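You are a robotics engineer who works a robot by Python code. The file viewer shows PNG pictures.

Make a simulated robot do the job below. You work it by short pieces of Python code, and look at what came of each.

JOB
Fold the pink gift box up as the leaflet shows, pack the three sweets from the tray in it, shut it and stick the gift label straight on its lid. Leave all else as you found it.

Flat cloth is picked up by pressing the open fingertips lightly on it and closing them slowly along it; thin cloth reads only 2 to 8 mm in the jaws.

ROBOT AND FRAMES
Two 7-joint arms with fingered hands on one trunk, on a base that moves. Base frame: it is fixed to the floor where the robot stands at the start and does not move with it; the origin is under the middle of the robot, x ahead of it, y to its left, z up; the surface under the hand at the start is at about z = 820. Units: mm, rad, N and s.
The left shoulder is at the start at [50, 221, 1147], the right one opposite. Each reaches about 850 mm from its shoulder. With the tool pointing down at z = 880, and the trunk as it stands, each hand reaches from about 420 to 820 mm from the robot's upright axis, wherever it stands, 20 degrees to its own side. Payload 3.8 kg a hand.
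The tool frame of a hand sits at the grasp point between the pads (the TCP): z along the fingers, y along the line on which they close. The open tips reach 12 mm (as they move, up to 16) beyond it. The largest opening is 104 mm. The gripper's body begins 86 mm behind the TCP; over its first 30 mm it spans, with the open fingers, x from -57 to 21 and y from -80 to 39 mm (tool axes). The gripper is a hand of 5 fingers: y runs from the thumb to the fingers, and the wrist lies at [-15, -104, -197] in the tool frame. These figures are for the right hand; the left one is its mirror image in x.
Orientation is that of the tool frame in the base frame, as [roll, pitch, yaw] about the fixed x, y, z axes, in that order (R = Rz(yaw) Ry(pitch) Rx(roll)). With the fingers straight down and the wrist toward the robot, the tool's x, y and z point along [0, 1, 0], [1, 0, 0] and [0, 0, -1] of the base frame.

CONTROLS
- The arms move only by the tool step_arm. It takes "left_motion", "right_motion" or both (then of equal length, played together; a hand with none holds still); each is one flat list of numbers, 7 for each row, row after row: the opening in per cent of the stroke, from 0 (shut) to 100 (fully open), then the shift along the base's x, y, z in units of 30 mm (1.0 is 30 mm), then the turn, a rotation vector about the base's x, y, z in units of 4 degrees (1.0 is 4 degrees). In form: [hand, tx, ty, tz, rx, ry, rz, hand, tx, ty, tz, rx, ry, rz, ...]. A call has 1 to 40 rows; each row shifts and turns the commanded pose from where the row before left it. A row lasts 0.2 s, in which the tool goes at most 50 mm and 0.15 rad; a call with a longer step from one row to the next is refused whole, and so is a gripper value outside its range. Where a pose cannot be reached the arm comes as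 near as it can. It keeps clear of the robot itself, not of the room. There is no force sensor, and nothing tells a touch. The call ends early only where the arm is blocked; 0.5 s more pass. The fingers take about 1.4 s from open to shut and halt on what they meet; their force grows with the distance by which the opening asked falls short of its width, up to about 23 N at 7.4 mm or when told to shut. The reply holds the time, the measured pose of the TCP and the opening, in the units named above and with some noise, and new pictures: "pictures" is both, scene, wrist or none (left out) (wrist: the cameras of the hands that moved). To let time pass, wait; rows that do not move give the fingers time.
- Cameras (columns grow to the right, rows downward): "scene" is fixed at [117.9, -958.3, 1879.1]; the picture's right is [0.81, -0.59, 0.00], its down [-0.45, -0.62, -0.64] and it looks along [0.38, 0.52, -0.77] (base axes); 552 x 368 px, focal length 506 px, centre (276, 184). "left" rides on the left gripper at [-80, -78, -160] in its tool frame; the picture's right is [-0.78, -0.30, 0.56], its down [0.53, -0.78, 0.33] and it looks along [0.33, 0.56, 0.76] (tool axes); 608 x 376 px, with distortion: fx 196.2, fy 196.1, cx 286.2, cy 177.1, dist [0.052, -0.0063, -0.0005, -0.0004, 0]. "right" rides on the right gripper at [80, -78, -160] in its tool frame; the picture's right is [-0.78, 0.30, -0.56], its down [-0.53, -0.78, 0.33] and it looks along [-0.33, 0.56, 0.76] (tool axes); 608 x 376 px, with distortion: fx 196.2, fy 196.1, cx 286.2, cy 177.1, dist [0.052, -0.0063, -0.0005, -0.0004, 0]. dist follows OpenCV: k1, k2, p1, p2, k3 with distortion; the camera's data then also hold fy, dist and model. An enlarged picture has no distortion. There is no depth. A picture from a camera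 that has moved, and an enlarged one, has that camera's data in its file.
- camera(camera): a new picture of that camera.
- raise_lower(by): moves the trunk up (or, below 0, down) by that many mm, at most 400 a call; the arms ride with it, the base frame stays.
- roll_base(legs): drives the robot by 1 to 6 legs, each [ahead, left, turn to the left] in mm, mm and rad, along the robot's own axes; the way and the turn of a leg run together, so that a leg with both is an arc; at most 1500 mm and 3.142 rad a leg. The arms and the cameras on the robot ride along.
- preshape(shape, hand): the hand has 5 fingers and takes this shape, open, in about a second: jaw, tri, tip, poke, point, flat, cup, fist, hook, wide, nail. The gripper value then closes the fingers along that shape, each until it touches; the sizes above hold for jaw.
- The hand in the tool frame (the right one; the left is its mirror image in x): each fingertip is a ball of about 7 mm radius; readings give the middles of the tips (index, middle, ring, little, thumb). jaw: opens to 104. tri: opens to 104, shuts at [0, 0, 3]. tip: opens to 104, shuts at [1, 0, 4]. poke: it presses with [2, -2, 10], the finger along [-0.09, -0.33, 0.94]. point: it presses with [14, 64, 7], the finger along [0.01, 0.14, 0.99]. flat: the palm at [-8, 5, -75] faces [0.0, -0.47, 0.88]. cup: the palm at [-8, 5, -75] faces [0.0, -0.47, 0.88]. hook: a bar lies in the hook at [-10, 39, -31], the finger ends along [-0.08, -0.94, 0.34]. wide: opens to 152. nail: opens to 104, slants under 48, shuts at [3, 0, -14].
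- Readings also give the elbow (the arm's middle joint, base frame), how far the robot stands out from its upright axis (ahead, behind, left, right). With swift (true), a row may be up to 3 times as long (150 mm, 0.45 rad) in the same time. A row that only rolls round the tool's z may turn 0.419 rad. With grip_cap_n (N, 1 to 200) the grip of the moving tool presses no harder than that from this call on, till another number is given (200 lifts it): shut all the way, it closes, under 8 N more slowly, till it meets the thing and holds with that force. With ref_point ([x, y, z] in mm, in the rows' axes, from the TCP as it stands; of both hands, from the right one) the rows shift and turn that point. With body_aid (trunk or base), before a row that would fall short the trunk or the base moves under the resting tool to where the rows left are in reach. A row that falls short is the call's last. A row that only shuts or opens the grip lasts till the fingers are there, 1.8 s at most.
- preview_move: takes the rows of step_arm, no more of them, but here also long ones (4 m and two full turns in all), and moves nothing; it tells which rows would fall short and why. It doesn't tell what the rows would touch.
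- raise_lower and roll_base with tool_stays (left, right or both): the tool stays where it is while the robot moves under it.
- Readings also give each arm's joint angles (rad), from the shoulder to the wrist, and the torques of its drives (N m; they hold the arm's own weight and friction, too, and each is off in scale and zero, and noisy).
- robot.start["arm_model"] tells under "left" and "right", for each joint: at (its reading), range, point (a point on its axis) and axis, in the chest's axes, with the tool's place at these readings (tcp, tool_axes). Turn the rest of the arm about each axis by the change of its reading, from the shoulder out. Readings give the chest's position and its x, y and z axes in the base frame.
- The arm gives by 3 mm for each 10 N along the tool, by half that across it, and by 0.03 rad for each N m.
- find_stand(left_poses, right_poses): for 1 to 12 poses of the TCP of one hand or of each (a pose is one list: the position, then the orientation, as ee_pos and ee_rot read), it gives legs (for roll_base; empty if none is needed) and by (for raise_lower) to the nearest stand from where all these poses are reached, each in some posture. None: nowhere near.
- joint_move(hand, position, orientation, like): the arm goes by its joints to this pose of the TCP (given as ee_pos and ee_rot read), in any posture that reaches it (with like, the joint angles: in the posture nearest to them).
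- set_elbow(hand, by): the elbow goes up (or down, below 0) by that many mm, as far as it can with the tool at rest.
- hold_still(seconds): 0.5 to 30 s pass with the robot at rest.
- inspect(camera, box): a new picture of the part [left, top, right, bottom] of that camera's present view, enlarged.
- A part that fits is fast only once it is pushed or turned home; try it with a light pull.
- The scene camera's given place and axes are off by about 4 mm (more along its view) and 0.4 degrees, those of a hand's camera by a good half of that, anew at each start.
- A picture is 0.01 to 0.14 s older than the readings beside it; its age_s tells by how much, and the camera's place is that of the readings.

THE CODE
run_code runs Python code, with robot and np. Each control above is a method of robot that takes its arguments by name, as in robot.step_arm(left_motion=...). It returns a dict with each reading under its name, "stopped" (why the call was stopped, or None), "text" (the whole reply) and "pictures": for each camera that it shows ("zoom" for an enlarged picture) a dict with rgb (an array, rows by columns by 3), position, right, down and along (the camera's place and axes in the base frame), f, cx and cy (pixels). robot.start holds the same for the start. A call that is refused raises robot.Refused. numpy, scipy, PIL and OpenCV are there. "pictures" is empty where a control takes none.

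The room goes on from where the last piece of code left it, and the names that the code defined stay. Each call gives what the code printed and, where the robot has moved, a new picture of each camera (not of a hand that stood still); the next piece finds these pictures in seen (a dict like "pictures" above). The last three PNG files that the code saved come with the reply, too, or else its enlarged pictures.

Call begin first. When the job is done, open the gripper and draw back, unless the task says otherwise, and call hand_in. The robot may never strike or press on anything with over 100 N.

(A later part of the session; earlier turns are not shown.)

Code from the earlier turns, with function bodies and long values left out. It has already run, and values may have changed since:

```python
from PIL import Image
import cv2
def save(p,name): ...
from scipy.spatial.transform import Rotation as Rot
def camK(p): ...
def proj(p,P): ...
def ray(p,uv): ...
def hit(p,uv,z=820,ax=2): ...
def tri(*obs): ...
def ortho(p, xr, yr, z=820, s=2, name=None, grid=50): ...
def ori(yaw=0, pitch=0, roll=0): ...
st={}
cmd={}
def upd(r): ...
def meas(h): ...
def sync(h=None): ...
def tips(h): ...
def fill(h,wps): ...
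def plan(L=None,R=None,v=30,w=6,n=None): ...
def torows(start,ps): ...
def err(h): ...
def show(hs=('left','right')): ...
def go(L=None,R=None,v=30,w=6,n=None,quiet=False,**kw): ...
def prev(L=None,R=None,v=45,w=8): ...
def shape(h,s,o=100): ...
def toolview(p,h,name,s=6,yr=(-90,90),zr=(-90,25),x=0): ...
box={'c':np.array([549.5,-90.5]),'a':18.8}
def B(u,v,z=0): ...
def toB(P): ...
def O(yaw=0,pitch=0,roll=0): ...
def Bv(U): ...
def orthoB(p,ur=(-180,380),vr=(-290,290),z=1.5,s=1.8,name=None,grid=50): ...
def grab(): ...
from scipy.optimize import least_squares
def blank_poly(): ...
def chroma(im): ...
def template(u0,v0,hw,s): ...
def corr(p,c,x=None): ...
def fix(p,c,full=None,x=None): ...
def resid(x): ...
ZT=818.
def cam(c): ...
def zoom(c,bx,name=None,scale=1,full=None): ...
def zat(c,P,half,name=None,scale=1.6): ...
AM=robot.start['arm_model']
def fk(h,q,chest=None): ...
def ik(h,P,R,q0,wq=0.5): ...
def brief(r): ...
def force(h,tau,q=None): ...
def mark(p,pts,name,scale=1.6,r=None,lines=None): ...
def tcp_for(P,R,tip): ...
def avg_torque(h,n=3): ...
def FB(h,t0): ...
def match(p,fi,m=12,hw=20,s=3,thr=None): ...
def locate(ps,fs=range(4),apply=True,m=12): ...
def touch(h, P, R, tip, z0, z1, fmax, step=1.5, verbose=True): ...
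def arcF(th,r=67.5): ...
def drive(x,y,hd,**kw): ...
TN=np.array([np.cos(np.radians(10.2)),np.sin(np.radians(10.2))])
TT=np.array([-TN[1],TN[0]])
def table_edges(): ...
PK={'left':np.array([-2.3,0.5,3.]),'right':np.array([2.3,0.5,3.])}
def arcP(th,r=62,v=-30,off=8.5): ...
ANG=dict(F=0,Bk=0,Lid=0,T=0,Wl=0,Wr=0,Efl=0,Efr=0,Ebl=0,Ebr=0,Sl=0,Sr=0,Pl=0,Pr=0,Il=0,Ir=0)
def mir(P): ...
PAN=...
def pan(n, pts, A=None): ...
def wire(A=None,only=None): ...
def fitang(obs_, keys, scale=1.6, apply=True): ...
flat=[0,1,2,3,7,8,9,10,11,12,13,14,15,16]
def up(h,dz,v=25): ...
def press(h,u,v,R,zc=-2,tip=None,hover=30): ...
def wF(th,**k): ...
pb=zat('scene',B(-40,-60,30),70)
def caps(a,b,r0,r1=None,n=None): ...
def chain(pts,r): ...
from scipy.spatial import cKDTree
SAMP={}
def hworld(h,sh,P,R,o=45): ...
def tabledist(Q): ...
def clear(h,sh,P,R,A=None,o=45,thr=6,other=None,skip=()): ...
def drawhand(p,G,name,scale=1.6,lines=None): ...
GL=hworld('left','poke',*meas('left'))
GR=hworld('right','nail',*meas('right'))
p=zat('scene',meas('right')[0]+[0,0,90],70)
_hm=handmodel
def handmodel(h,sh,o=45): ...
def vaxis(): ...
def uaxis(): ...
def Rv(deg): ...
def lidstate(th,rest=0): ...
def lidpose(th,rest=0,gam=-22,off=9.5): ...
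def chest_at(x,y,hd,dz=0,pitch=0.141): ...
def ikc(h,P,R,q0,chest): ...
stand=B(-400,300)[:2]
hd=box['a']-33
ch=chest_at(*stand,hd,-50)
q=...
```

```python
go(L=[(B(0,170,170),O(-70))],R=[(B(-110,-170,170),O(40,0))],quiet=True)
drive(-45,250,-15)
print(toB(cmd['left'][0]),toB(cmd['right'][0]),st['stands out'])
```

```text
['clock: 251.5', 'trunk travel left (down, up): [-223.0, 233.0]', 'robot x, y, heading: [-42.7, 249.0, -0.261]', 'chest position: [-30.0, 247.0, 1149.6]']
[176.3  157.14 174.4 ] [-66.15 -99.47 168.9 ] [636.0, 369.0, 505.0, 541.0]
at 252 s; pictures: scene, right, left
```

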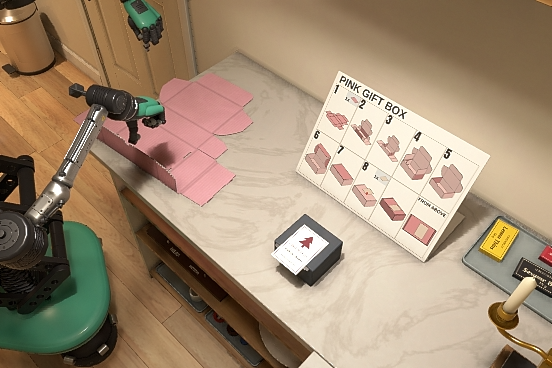

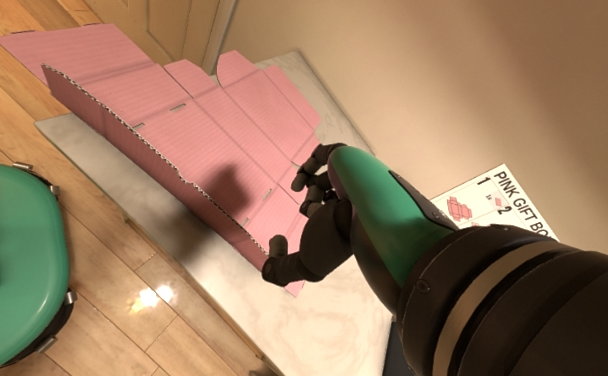

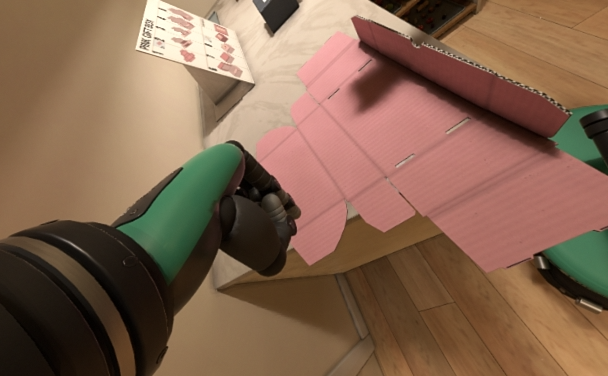

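```python
r=upd(robot.raise_lower(by=-50)); brief(r); upd(robot.hold_still(seconds=0.5)); sync()
shape('right','poke')
locate([cam('left'),cam('right'),cam('scene')],flat,m=8)
for (u,v,R) in((0,-40,O(80,0,0)),(-5,-50,O(80,0,-15)),(-10,-50,O(80,10,-20))):
    print(u,v,R.apply([0,0,1]))
    for th in (70,80,90,100):
        print('  ',th,clear('right','poke',tcp_for(B(u,v,9),R,PK['right']),R,lidstate(th)[0],skip=('tip',)))
P0,R0l,_=lidpose(0)
Lin=[(B(170,260,100),O(-100,40)),(P0+vaxis()*90+[0,0,50],R0l),(P0+vaxis()*70+[0,0,-14],R0l),(P0+[0,0,-14],R0l)]
for w_ in Lin: print(clear('left','poke',*w_))
prev(L=Lin+[lidpose(t)[:2] for t in (0,25,45,70,90)],R=[(B(-5,-50,70),O(80,0,-15)),(B(-5,-50,0),O(80,0,-15))])
```

```text
['clock: 253.2', 'trunk travel left (down, up): [-173.0, 283.0]', 'robot x, y, heading: [-42.6, 249.0, -0.259]', 'chest position: [-13.4, 240.6, 1097.4]']
0 [ 0.9 -0.7] 0.97; 1 [ 0.8 -0.8] 0.95; 2 [2.6 1.3] 0.68; 7 [-0.1 -0.2] 0.99; 8 [-0.3 -2. ] 0.97; 11 [-1. -1.] 0.99; 12 [-0.3 -3.8] 0.97; 13 [0.6 0. ] 0.96; 14 [ 0.5 -1.6] 0.96; 0 [-1.   1.1] 0.96; 2 [-0.5  2.3] 0.64; 7 [0.7 2.6] 0.98; 10 [-0. -0.] 0.99; 13 [1.  2.4] 0.97; 15 [0.5 1.5] 0.96; 16 [-0.4  2.6] 0.96; 2 [-0.6 -1.9] 0.84; 7 [1.2 1.5] 0.95; 8 [0.2 0.1] 0.97; 9 [-1.4  0.5] 0.97; 10 [ 1.1 -0. ] 0.98; 11 [ 0.5 -0.4] 0.95; 12 [ 0.6 -0. ] 0.98; 13 [1.1 3.1] 0.95; 14 [-1.  -0.5] 0.97; 15 [0.4 0.4] 0.96; 16 [-0.6  0.6] 0.97; 
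shift [0.21 0.15] turn 0.03 res 4.0
{'c': array([429.89,  76.73]), 'a': np.float64(15.998999320274653)}
0 -40 [ 0.  0. -1.]
   70 []
   80 []
   90 ['palm:Lid 5']
   100 ['palm:Lid -15', 'wrist:Wr -24', 'curl:Lid -9']
-5 -50 [ 0.26  0.03 -0.97]
   70 []
   80 []
   90 []
   100 []
-10 -50 [ 0.32  0.21 -0.93]
   70 []
   80 []
   90 []
   100 []
[]
[]
[]
[]
every row is in reach
left fingertips at the last pose, as now bent (base frame): [[474.0, 208.0, 914.0], [486.0, 245.0, 947.0], [503.0, 251.0, 951.0], [515.0, 256.0, 956.0], [471.0, 242.0, 941.0]]
right fingertips at the last pose, as now bent (base frame): [[438.0, 30.0, 814.0], [437.0, 24.0, 861.0], [451.0, 21.0, 873.0], [462.0, 21.0, 881.0], [418.0, 24.0, 852.0]]
at 255 s; pictures: scene, right, left
```

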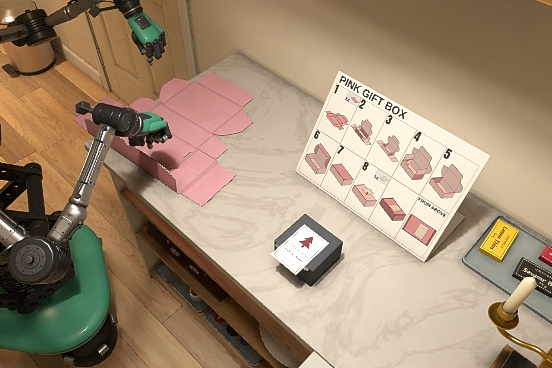

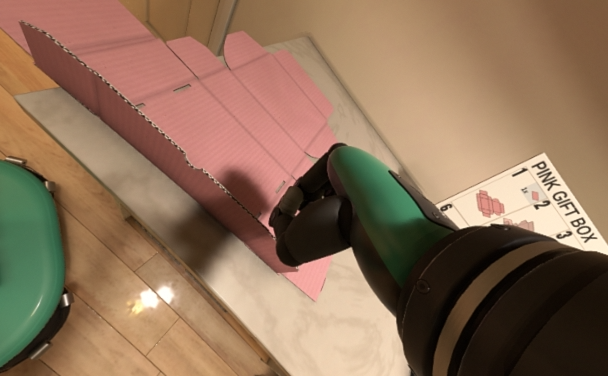

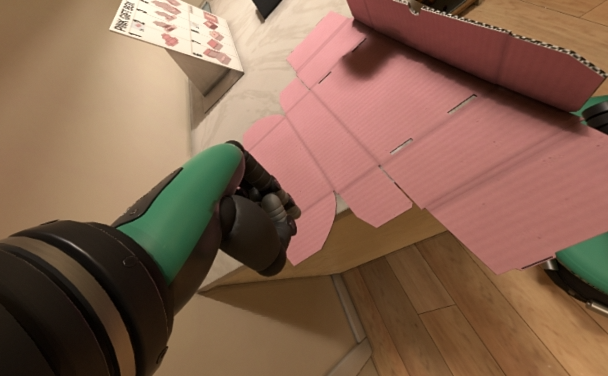

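```python
RH=O(80,0,-15)
go(R=[(B(-5,-50,110),RH)],quiet=True)
press('right',-5,-50,RH,zc=-1)
go(L=Lin[:3],v=25,quiet=True); print(st['left_elbow'],toB(st['left_elbow']),st['left_joint angles'])
go(L=Lin[3:],v=10); print(toB(tips('left')[0]))
mark(zat('scene',tips('left')[0],70),[tips('left')[0]],'a.png',lines=table_edges())
```

```text
right press err [-1.25  3.56 13.21] tip [ -6.66 -49.02  12.73]
[148.9, 503.0, 808.1] [-152.61  487.21   -9.9 ] [0.281, 0.227, 0.187, 1.199, 2.416, -0.977, -0.408]
left pos [595.6 276.  794.4] err [ 0.13  2.04 -0.83] rot err [ 0.08 -0.03  0.07] w 0.2
[214.34 144.07 -20.71]
at 270 s; pictures: scene, right, left, a.png
```

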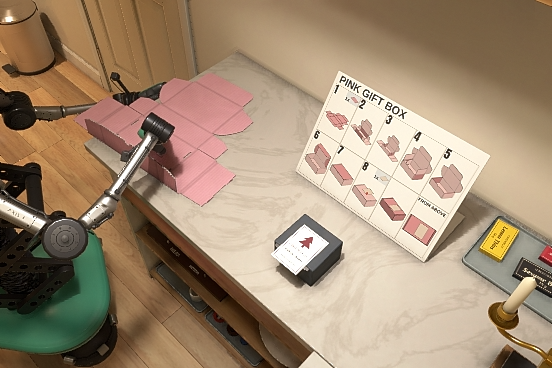

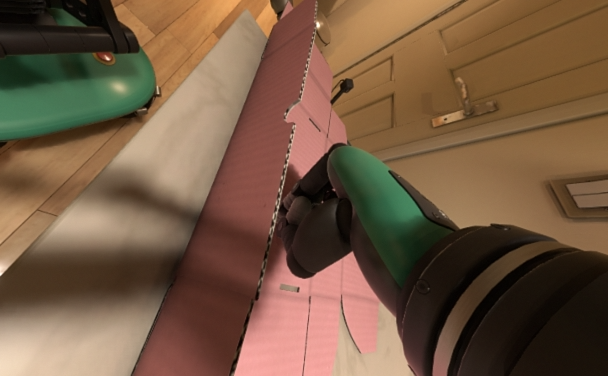

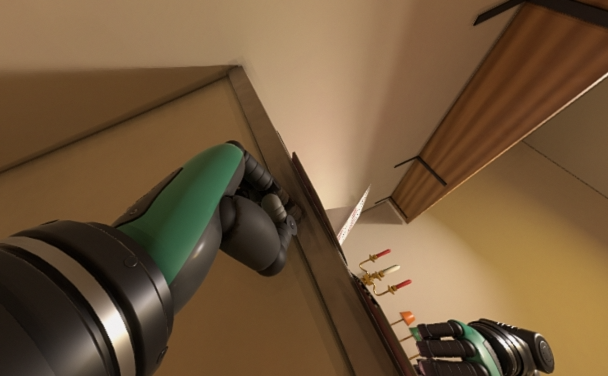

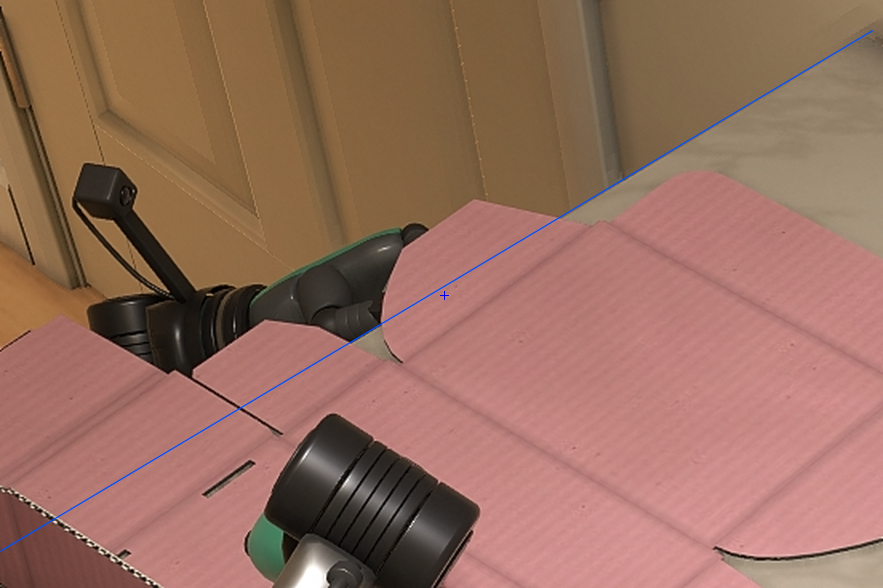

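```python
for th in (0,5,15,25,35):
    go(L=[lidpose(th)[:2]],v=8,w=3,quiet=True); print(th,err('left')[0],toB(tips('right')[0]))
mark(zat('scene',B(120,0,60),110),[tips('left')[0]],'a.png',lines=wire(lidstate(35)[0]))
```

```text
0 [-1.37 -0.26 -0.03] [ -6.25 -50.42  13.27]
5 [ 0.32  1.54 -2.27] [ -5.49 -51.13  12.87]
15 [-1.4   1.68 -1.42] [ -4.95 -49.89  13.6 ]
25 [-0.1   2.79 -2.54] [ -4.9  -49.89  14.08]
35 [ 0.89  2.71 -1.79] [ -5.48 -49.76  12.48]
at 277 s; pictures: scene, right, left, a.png
```

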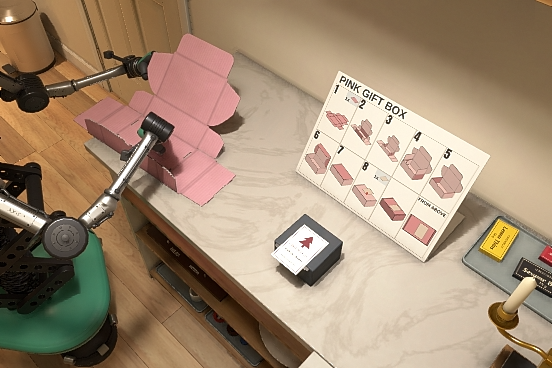

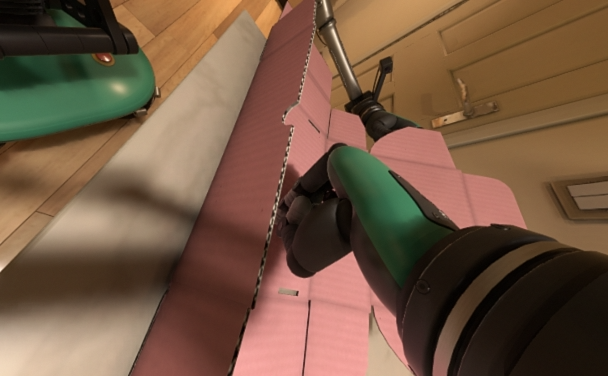

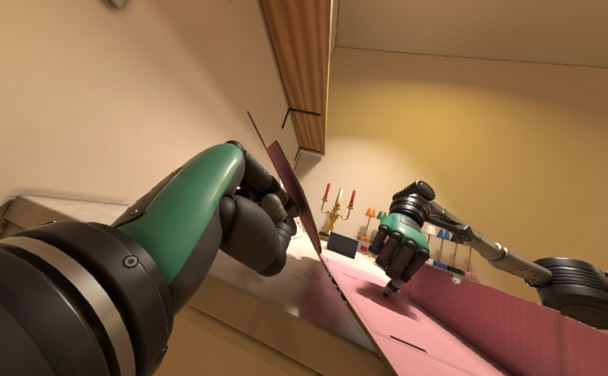

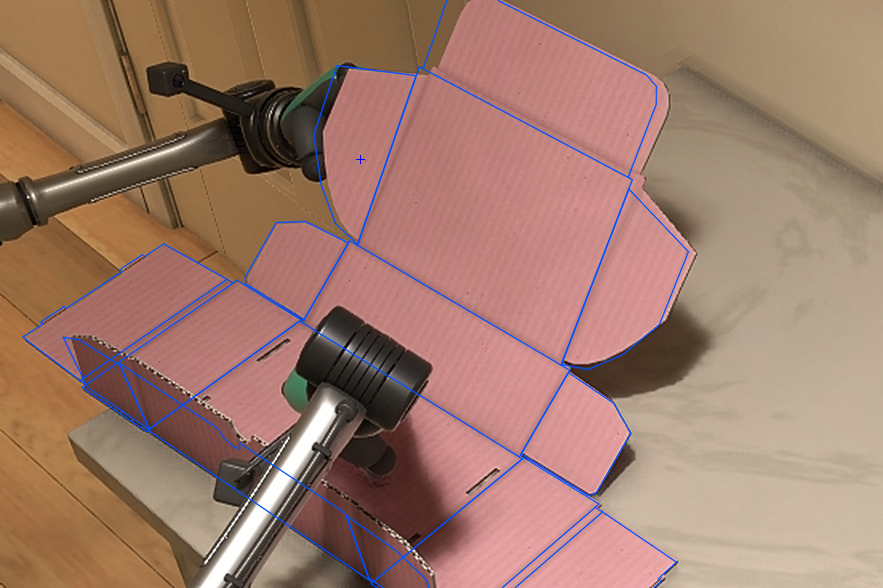

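```python
for th in (45,60,75,88,100):
    go(L=[lidpose(th)[:2]],v=8,w=3,quiet=True); print(th,err('left')[0],toB(tips('right')[0]))
mark(zat('scene',B(60,0,110),110),[tips('left')[0]],'a.png',lines=wire(lidstate(100)[0]))
```

```text
45 [ 0.68  2.21 -1.59] [-10.99 -60.87  13.82]
60 [-0.01  0.41 -2.51] [-10.21 -62.61  12.89]
75 [ 0.86  1.43 -1.91] [ -9.49 -60.63  13.17]
88 [ 0.97  0.83 -2.87] [ -7.51 -55.47  13.22]
100 [-1.53  1.65 -2.21] [ -6.26 -55.58  12.97]
at 284 s; pictures: scene, right, left, a.png
```

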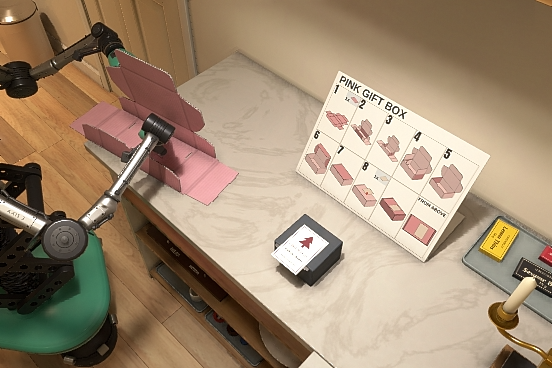

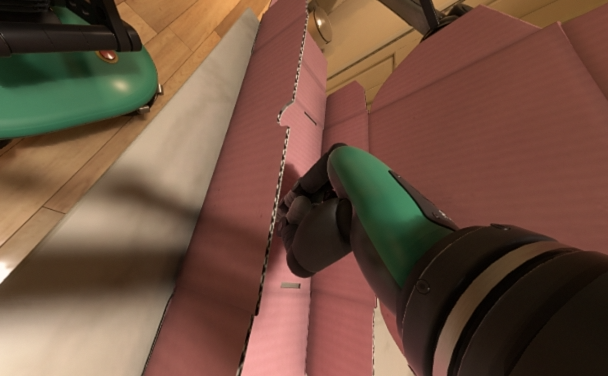

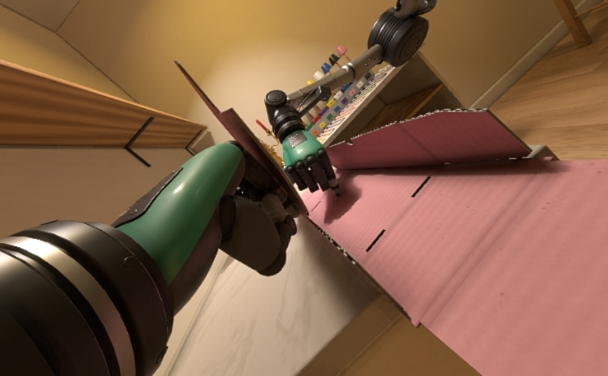

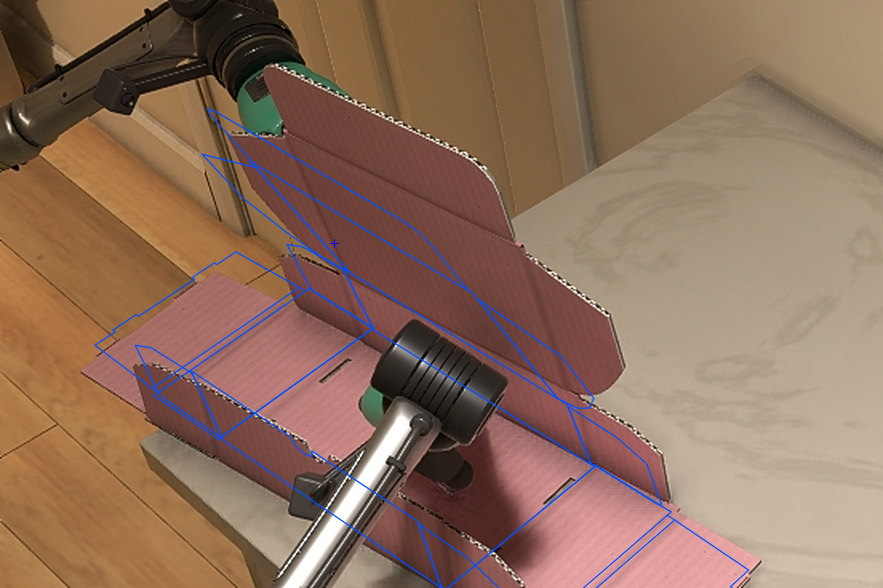

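```python
flat=[0,1,2,3,9,10,11,12]
Pf=toB(tips('right')[0])
def turnbox(deg,about):
    P=B(*about)[:2]; a=np.radians(deg); M=np.array([[np.cos(a),-np.sin(a)],[np.sin(a),np.cos(a)]])
    box['c']=P+M@(box['c']-P); box['a']+=deg
turnbox(4.5,(-5,-50))
locate([cam('scene')],flat,m=14); locate([cam('scene'),cam('left')],flat,m=6)
mark(zat('scene',B(60,0,110),110),[tips('left')[0]],'a.png',lines=wire({'Bk':90,'Lid':10,'Wl':5}))
print(toB(tips('left')[0]))
go(L=[lidpose(t)[:2] for t in (88,75,62)],v=8,w=3,quiet=True)
def lidpose2(th,r,v,rest,gam=-22,off=9.5):
    Me=max(0,min(th-rest,38+0.16*(th-38)))
    A={'Bk':th,'Lid':Me*max(r-72,0)/r*1.08,'Wl':Me*max(v-105,0)/r*1.68}
    P=Bv(pan('Wl' if v>105 else 'Lid',(73.5+r,v,-off),A))+[0,0,3]
    p=np.interp(th,[0,90,145],[80,48,40]); thh=np.interp(th,[0,70,100,150],[0,85,100,110])
    R=Rv(thh-90)*O(-90+np.interp(th,[0,100,145],[gam,gam,-5]),p)
    return tcp_for(P,R,PK['left']),R,A
for th in (50,40,30): print(th,clear('left','poke',*lidpose2(th,100,115,40)))
go(L=[lidpose2(t,100,115,40)[:2] for t in (50,40,32)],v=8,w=3)
mark(zat('scene',B(100,0,80),110),[tips('left')[0]],'b.png',lines=wire({'Bk':38}))
```

```text
0 [-4.5 -9.7] 0.79; 2 [-3.9 -8.7] 0.83; 9 [-2.3 -6.6] 0.96; 10 [-5.7 -5.9] 0.98; 11 [-1.2 -7.6] 0.96; 12 [-5.6 -7.2] 0.98; 
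shift [-3.79 -7.31] turn -0.4 res 2.1
{'c': array([425.05,  67.69]), 'a': np.float64(20.09711515741634)}
0 [-1.1 -2. ] 0.79; 2 [ 0.9 -1. ] 0.85; 9 [-0.4  0.2] 0.96; 10 [-0.   1.2] 0.98; 11 [1.  0.1] 0.96; 12 [-0.1  0.5] 0.98; 
shift [ 0.05 -0.04] turn -0.02 res 2.0
{'c': array([425.11,  67.67]), 'a': np.float64(20.07863069539786)}
[ 76.2  116.53  95.33]
50 ['index:Wl -3', 'tip:Wl -0', 'thumb:Wl 3']
40 ['index:Wl -3', 'tip:Wl -1', 'thumb:Wl 1']
30 ['index:Wl -1', 'tip:Wl -1', 'thumb:Wl 3']
left pos [541.8 234.7 863.2] err [ 1.04  0.29 -1.6 ] rot err [ 0.03 -0.28  0.23] w 0.2
at 292 s; pictures: scene, left, a.png, b.png
```

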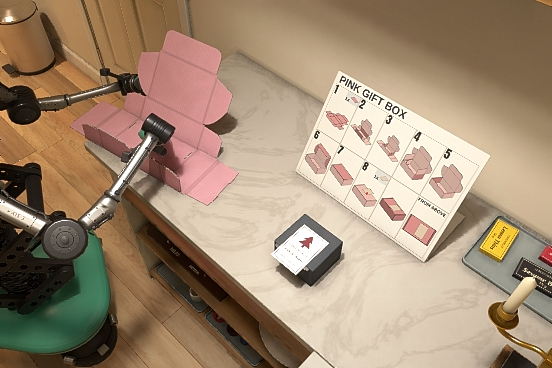

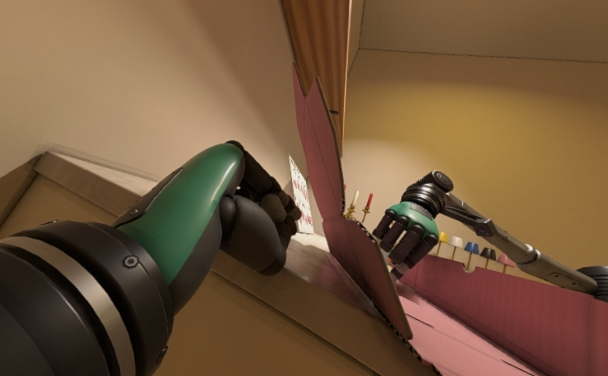

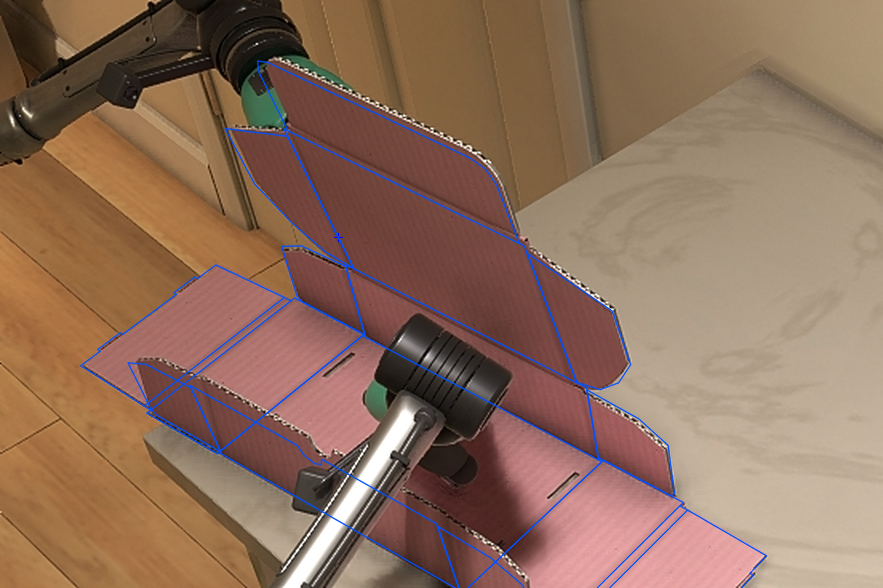

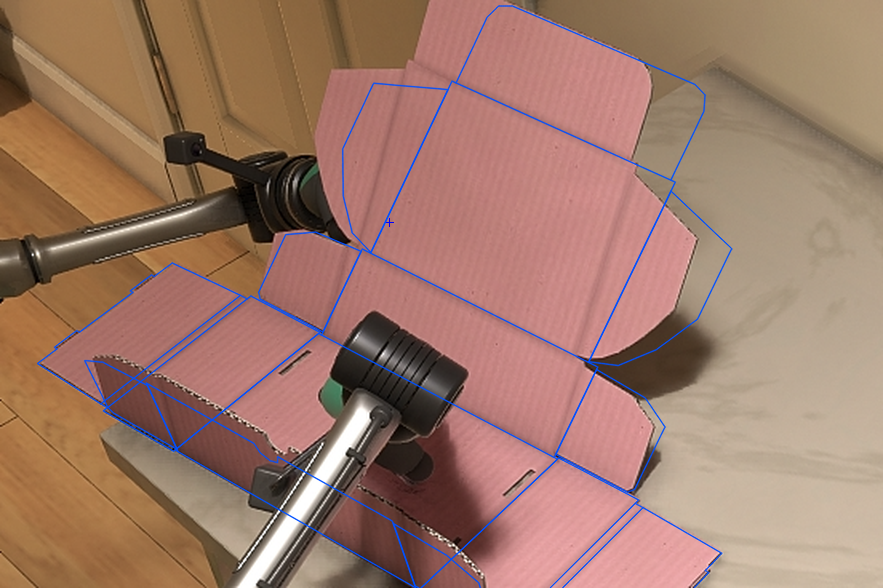

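```python
ANG['Bk']=46; ANG['F']=88; ANG['Efl']=8
from scipy.optimize import minimize
def tree(A=None,skip=()):
    return cKDTree(np.vstack([Bv(pan(n,SAMP[n],A)) for n in PAN if n not in skip]))
def best_ori(h,sh,Pt,tip,Rref,A,o=45,skip=('tip',),marg=7,wq=0.02,other=None):
    T=tree(A); G=handmodel(h,sh,o); S=np.vstack([v for k,v in G.items() if k not in skip])
    mg=np.clip(np.linalg.norm(S[:,:3]-tip,axis=1)*0.15,1.5,marg*2)
    OT=np.vstack(list(other.values())) if other else None
    def f(x):
        R=Rot.from_rotvec(np.radians(x))*Rref; Q=Pt+R.apply(S[:,:3]-tip)
        d=np.minimum(T.query(Q)[0]-0.75,tabledist(Q))-S[:,3]
        if OT is not None: d=np.minimum(d,(np.linalg.norm(Q[:,None]-OT[None,:,:3],axis=2)-OT[None,:,3]).min(1)-S[:,3]-5)
        return np.r_[np.maximum(mg-d,0),np.sqrt(wq)*x]
    s=least_squares(f,np.zeros(3),diff_step=None,x_scale=10); return Rot.from_rotvec(np.radians(s.x))*Rref,s.x
def lid3(th):
    r=np.interp(th,[40,70,115,140],[110,122,122,92]); v=np.interp(th,[40,70],[92,75])
    P,R,A=lidpose2(th,r,v,46,gam=-32)
    Pt=P+R.apply(PK['left'])
    if th<46: A=dict(A,Bk=46,Lid=0)
    R,x=best_ori('left','poke',Pt,PK['left'],R,A)
    return tcp_for(Pt,R,PK['left']),R,A,x
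RJ=O(15); PJ=B(0,-228,12); GJ=hworld('right','jaw',PJ,RJ,100)
L3={}
for th in (38,46,55,70,85,100,115,130,140,148):
    L3[th]=lid3(th); P,R,A,x=L3[th]
    print(th,toB(P).round(),x.round(),{k:round(float(a)) for k,a in A.items()},clear('left','poke',P,R,A,other=GJ),clear('right','jaw',PJ,RJ,A,o=100,skip=('tip','ttip')))
prev(L=[L3[t][:2] for t in L3]); prev(R=[(B(-5,-60,120),O(60)),(B(0,-228,100),RJ),(B(0,-228,0),RJ)]);
```

```text
38 [169.  93.  62.] [0. 0. 0.] {'Bk': 46, 'Lid': 0, 'Wl': 0} [] []
46 [162.  90.  76.] [-6.  8. -3.] {'Bk': 46, 'Lid': 0, 'Wl': 0} ['index:Lid 4', 'tip:Lid -1'] []
55 [149.  84.  95.] [-5.  8. -3.] {'Bk': 55, 'Lid': 4, 'Wl': 0} ['index:Lid 4', 'tip:Lid -0'] []
70 [119.  76. 120.] [-4.  7. -2.] {'Bk': 70, 'Lid': 11, 'Wl': 0} ['index:Lid 5', 'tip:Lid 1'] []
85 [ 82.  76. 128.] [0. 0. 0.] {'Bk': 85, 'Lid': 17, 'Wl': 0} ['tip:Lid 2'] []
100 [ 46.  76. 125.] [0. 0. 0.] {'Bk': 100, 'Lid': 21, 'Wl': 0} ['tip:Lid 3'] []
115 [ 15.  76. 113.] [0. 0. 0.] {'Bk': 115, 'Lid': 22, 'Wl': 0} ['tip:Lid 3'] []
130 [ 8. 77. 87.] [0. 0. 0.] {'Bk': 130, 'Lid': 18, 'Wl': 0} ['tip:Lid 4'] []
140 [ 7. 77. 71.] [0. 0. 0.] {'Bk': 140, 'Lid': 13, 'Wl': 0} ['tip:Lid 4'] []
148 [-2. 77. 60.] [0. 0. 0.] {'Bk': 148, 'Lid': 13, 'Wl': 0} ['tip:Lid 4'] []
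every row is in reach
left fingertips at the last pose, as now bent (base frame): [[396.0, 139.0, 873.0], [386.0, 171.0, 912.0], [397.0, 182.0, 922.0], [405.0, 190.0, 930.0], [375.0, 164.0, 903.0]]
every row is in reach
right fingertips at the last pose, as now bent (base frame): [[501.0, -144.0, 816.0], [506.0, -156.0, 865.0], [512.0, -171.0, 873.0], [518.0, -182.0, 880.0], [497.0, -144.0, 859.0]]
at 292 s; pictures: scene
```

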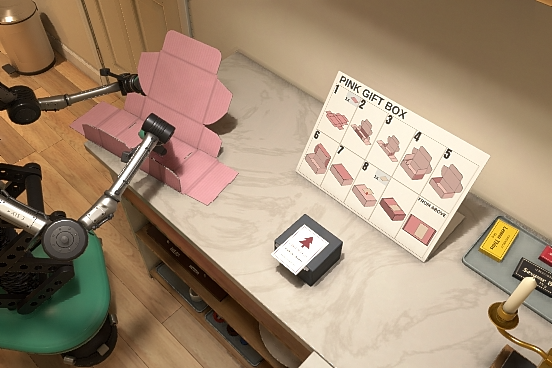

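```python
up('right',20,v=8); go(R=[(B(-5,-60,120),O(60))],quiet=True)
shape('right','jaw')
go(R=[(B(0,-228,100),RJ)],quiet=True); upd(robot.hold_still(seconds=0.5))
locate([cam('scene'),cam('right')],flat,m=6)
zr,tr0=touch('right',(0,-228),O(15),np.array([0,0,3.]),18,-10,22,step=2.5)
print(toB(tips('right')))
```

```text
too few
right z cmd -4.5 F [-4.7  -1.25 23.22] err [ 1.32  0.97 13.8 ] tips [  57.33 -206.33   11.91  -55.65 -242.77    8.81]
[[  57.33 -206.33   11.91]
 [  61.27 -223.1    11.02]
 [  66.04 -239.06   14.88]
 [  67.6  -254.62   34.11]
 [ -55.65 -242.77    8.81]]
at 307 s; pictures: scene, right
```

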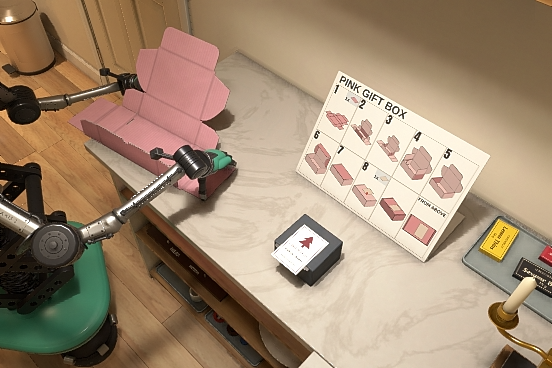

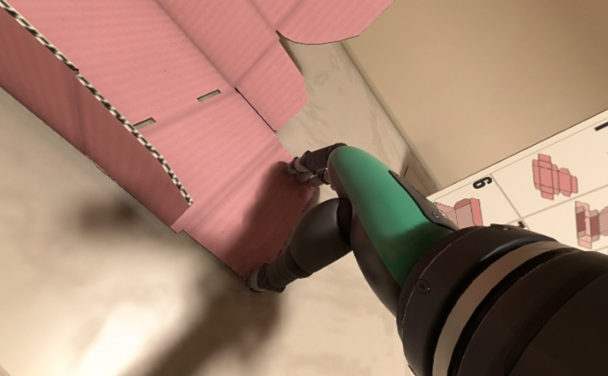

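```python
mark(zat('scene',B(60,0,60),110),[tips('left')[0]],'a.png',lines=wire())
mark(cam('right'),[],'b.png',lines=wire())
mark(cam('left'),[],'c.png',lines=wire())
```

```text
at 310 s; pictures: a.png, b.png, c.png
```

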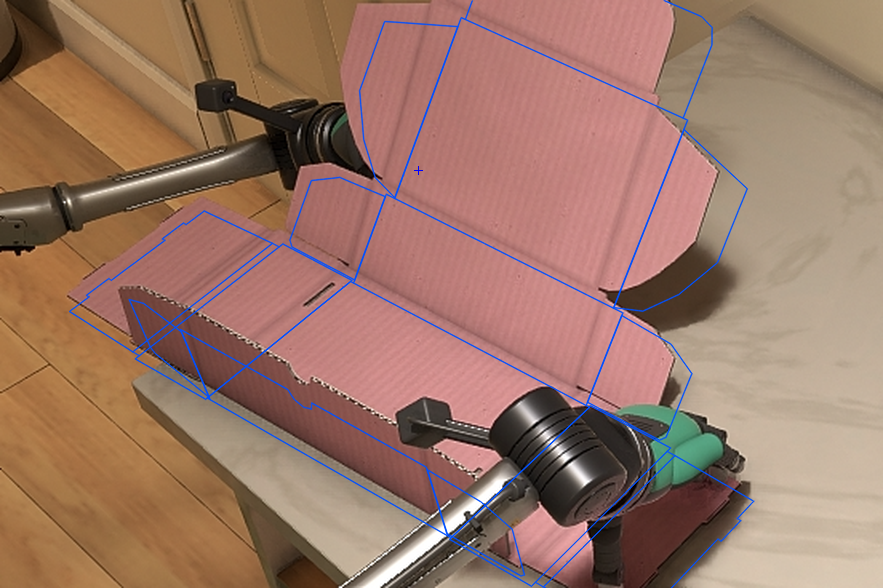

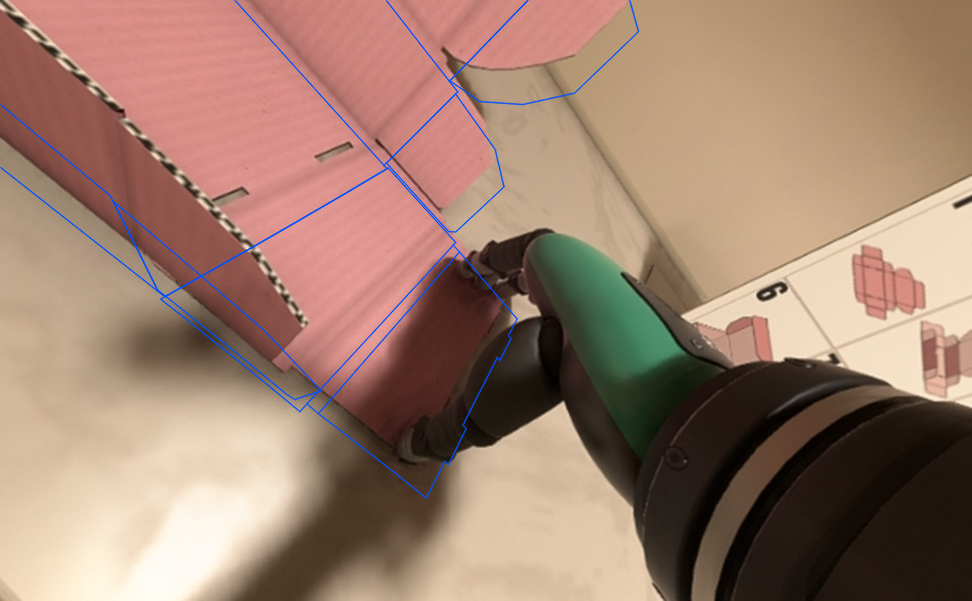

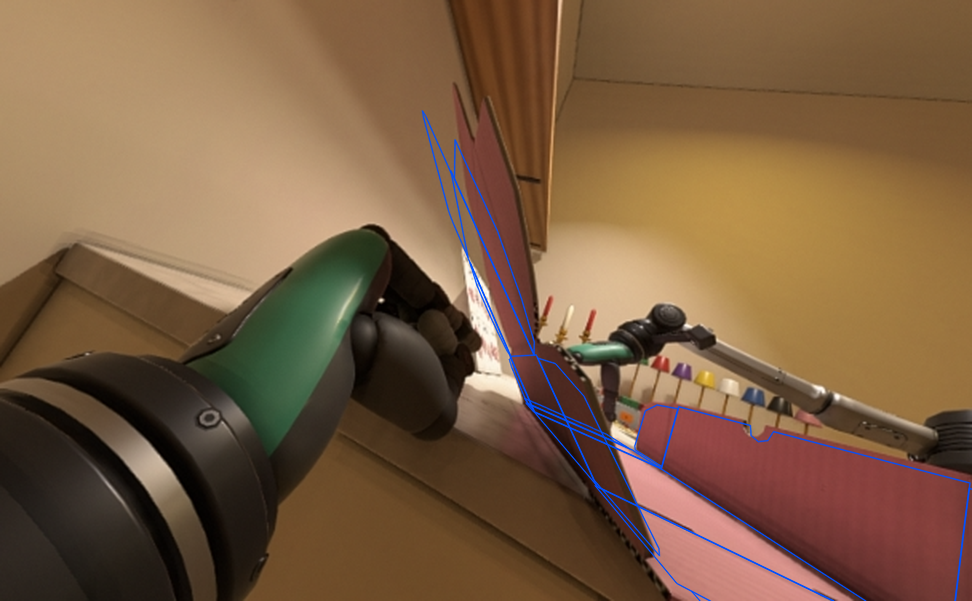

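```python
box['c']=B(4,16)[:2]
locate([cam('scene'),cam('right')],flat,m=10); locate([cam('scene'),cam('right')],flat,m=5)
print(toB(tips('right')))
ANG['Bk']=51
mark(zat('scene',B(60,0,60),110),[tips('left')[0]],'a.png',lines=wire())
mark(cam('right'),[],'b.png',lines=wire())
```

```text
0 [ 3.7 -1.1] 0.77; 9 [5.7 1.1] 0.97; 11 [6.8 1.5] 0.95; 2 [4. 1.] 0.94; 
shift [4.34 0.9 ] turn -0.32 res 1.8
{'c': array([427.14,  86.41]), 'a': np.float64(19.754791633667036)}
0 [-0.7 -1.9] 0.76; 9 [0.  0.3] 0.96; 11 [0.9 1. ] 0.95; 2 [0.  0.4] 0.95; 
shift [-0.05  0.19] turn -0.06 res 2.1
{'c': array([427.02,  86.57]), 'a': np.float64(19.69611489784735)}
[[  50.54 -223.09   11.91]
 [  54.58 -239.84   11.02]
 [  59.46 -255.76   14.88]
 [  61.12 -271.31   34.11]
 [ -62.19 -260.29    8.81]]
at 314 s; pictures: a.png, b.png
```

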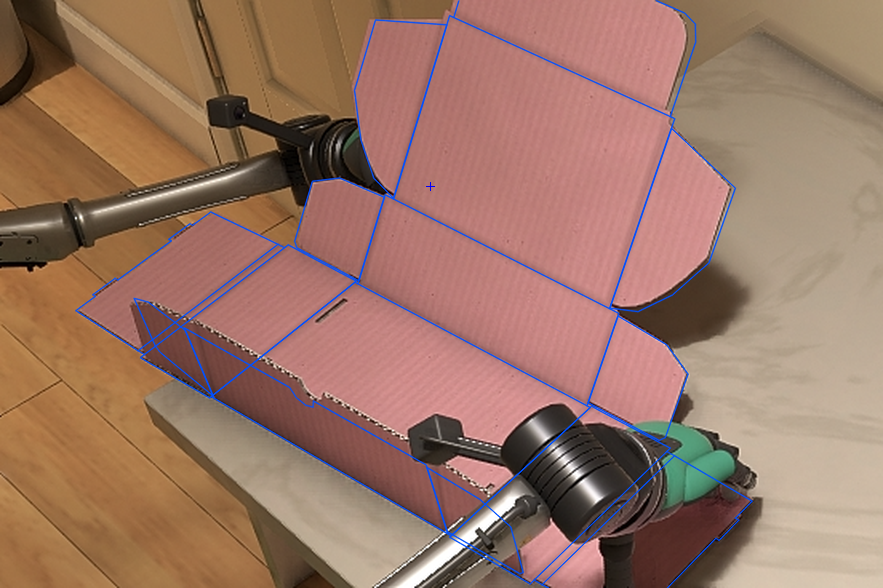

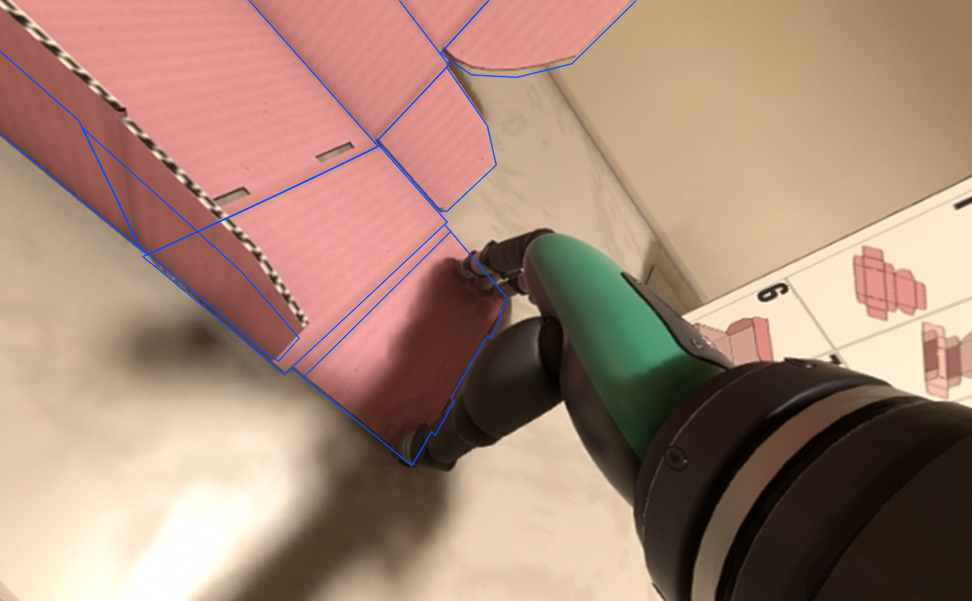

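```python
pa=zat('scene',B(-73,0,60),46); mark(pa,[],'a.png',lines=wire(None,['base','F','Efl','Efr']))
pb=zat('left',B(-73,20,50),110); mark(pb,[],'b.png',lines=wire(None,['base','F','Efl','Efr']))
pc=zat('right',B(-73,-110,50),110); mark(pc,[],'c.png',lines=wire(None,['base','F','Efl','Efr']))
```

```text
at 318 s; pictures: a.png, b.png, c.png
```

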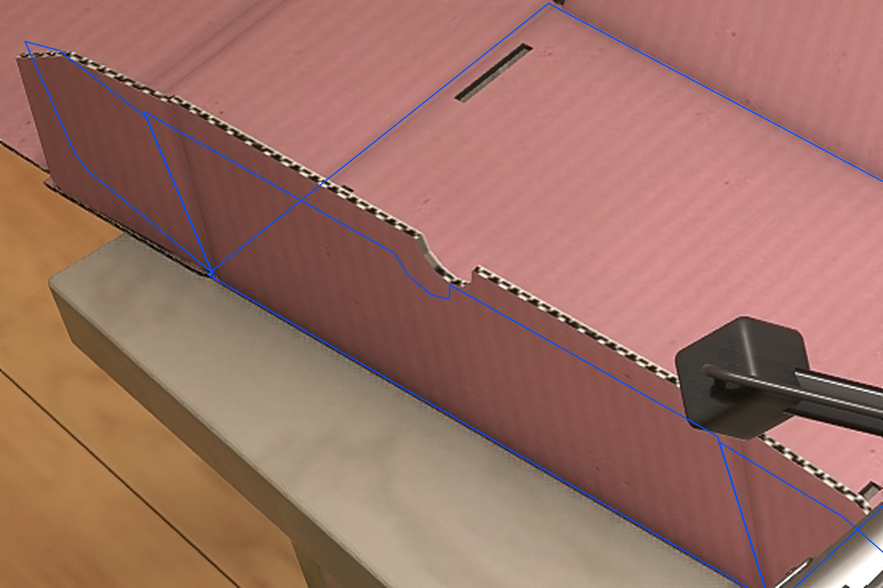

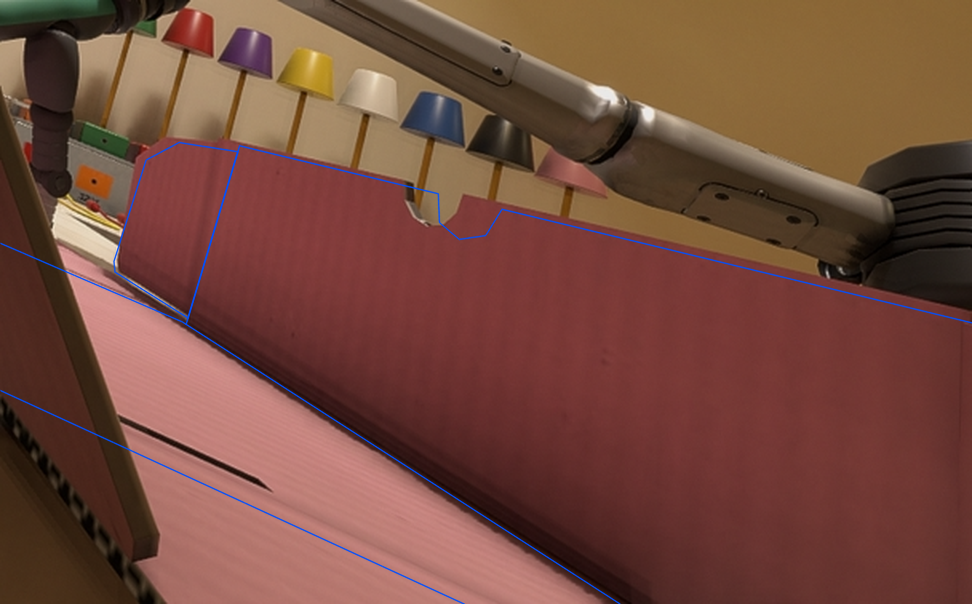

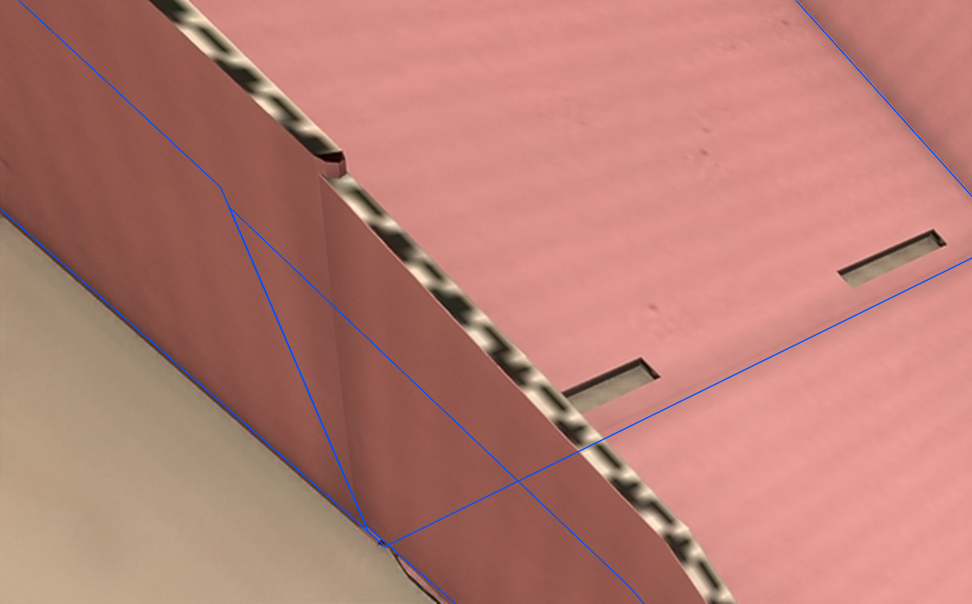

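```python
ANG.update(F=100,Efl=-5,Efr=-3,Bk=51)
def lid3(th,rest=51):
    r=np.interp(th,[40,70,100,128],[110,118,118,92]); v=np.interp(th,[40,70],[90,75])
    P,R,A=lidpose2(th,r,v,rest,gam=-32,off=7.5)
    Pt=P+R.apply(PK['left'])
    if th<rest: A=dict(A,Bk=rest,Lid=0)
    R,x=best_ori('left','poke',Pt,PK['left'],R,A)
    return tcp_for(Pt,R,PK['left']),R,A,x
L3={t:lid3(t) for t in (42,51,60,70,85,100,110,120,129)}
GJ=hworld('right','jaw',*meas('right'),100)
for t,(P,R,A,x) in L3.items(): print(t,clear('left','poke',P,R,A,other=GJ),clear('right','jaw',*meas('right'),A,o=100,skip=('tip','ttip')))
go(L=[L3[t][:2] for t in (42,51,60,70,85)],v=8,w=3); print(toB(tips('right')[[0,4]]))
mark(zat('scene',B(60,0,100),110),[tips('left')[0]],'a.png',lines=wire(L3[85][2]))
```

```text
42 [] []
51 ['index:Lid 3', 'tip:Lid -2'] []
60 ['index:Lid 3', 'tip:Lid -2'] []
70 ['index:Lid 3', 'tip:Lid -1'] []
85 ['index:Lid 4', 'tip:Lid -0'] []
100 ['tip:Lid 1'] []
110 ['tip:Lid 1'] []
120 ['tip:Lid 2'] []
129 ['tip:Lid 2'] []
left pos [480.1 187.  939.3] err [ 0.51  0.91 -2.66] rot err [ 0.07 -0.41  0.2 ] w 0.2
[[  50.76 -223.23   12.06]
 [ -62.76 -261.8     9.92]]
at 327 s; pictures: scene, left, a.png
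```

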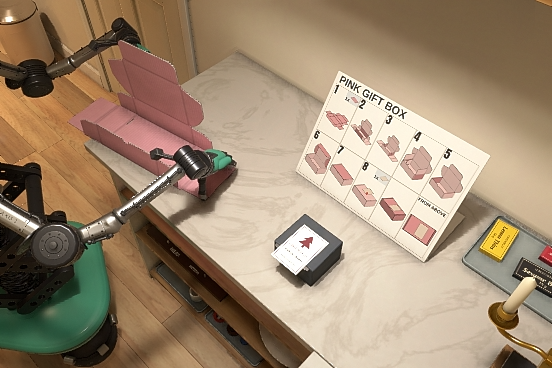

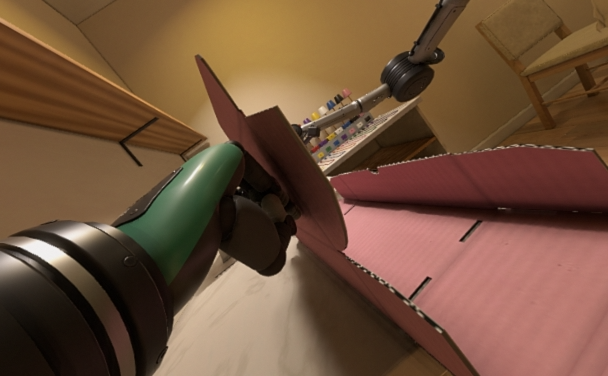

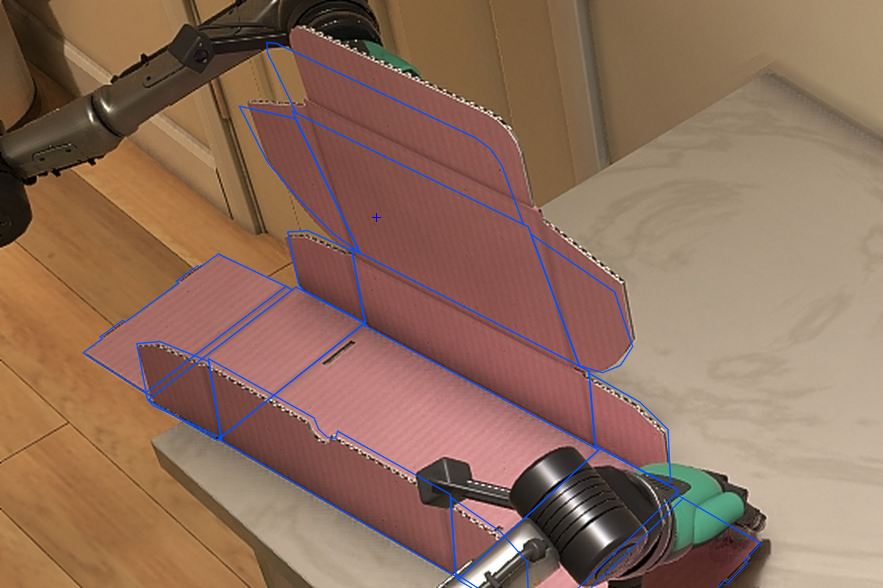

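```python
go(L=[L3[t][:2] for t in (100,110,120,129)],v=8,w=3); print(toB(tips('right')[[0,4]]))
pa=zat('scene',B(20,0,70),90); mark(pa,[tips('left')[0]],'a.png',lines=wire(L3[129][2]))
pb=cam('right'); mark(pb,[],'b.png',lines=wire(L3[129][2]))
```

```text
left pos [419.7 167.4 897.2] err [ 0.21  2.03 -1.69] rot err [-0.15 -0.26  0.1 ] w 0.2
[[  50.72 -223.12   11.96]
 [ -62.73 -261.91    9.82]]
at 333 s; pictures: scene, left, a.png, b.png
```

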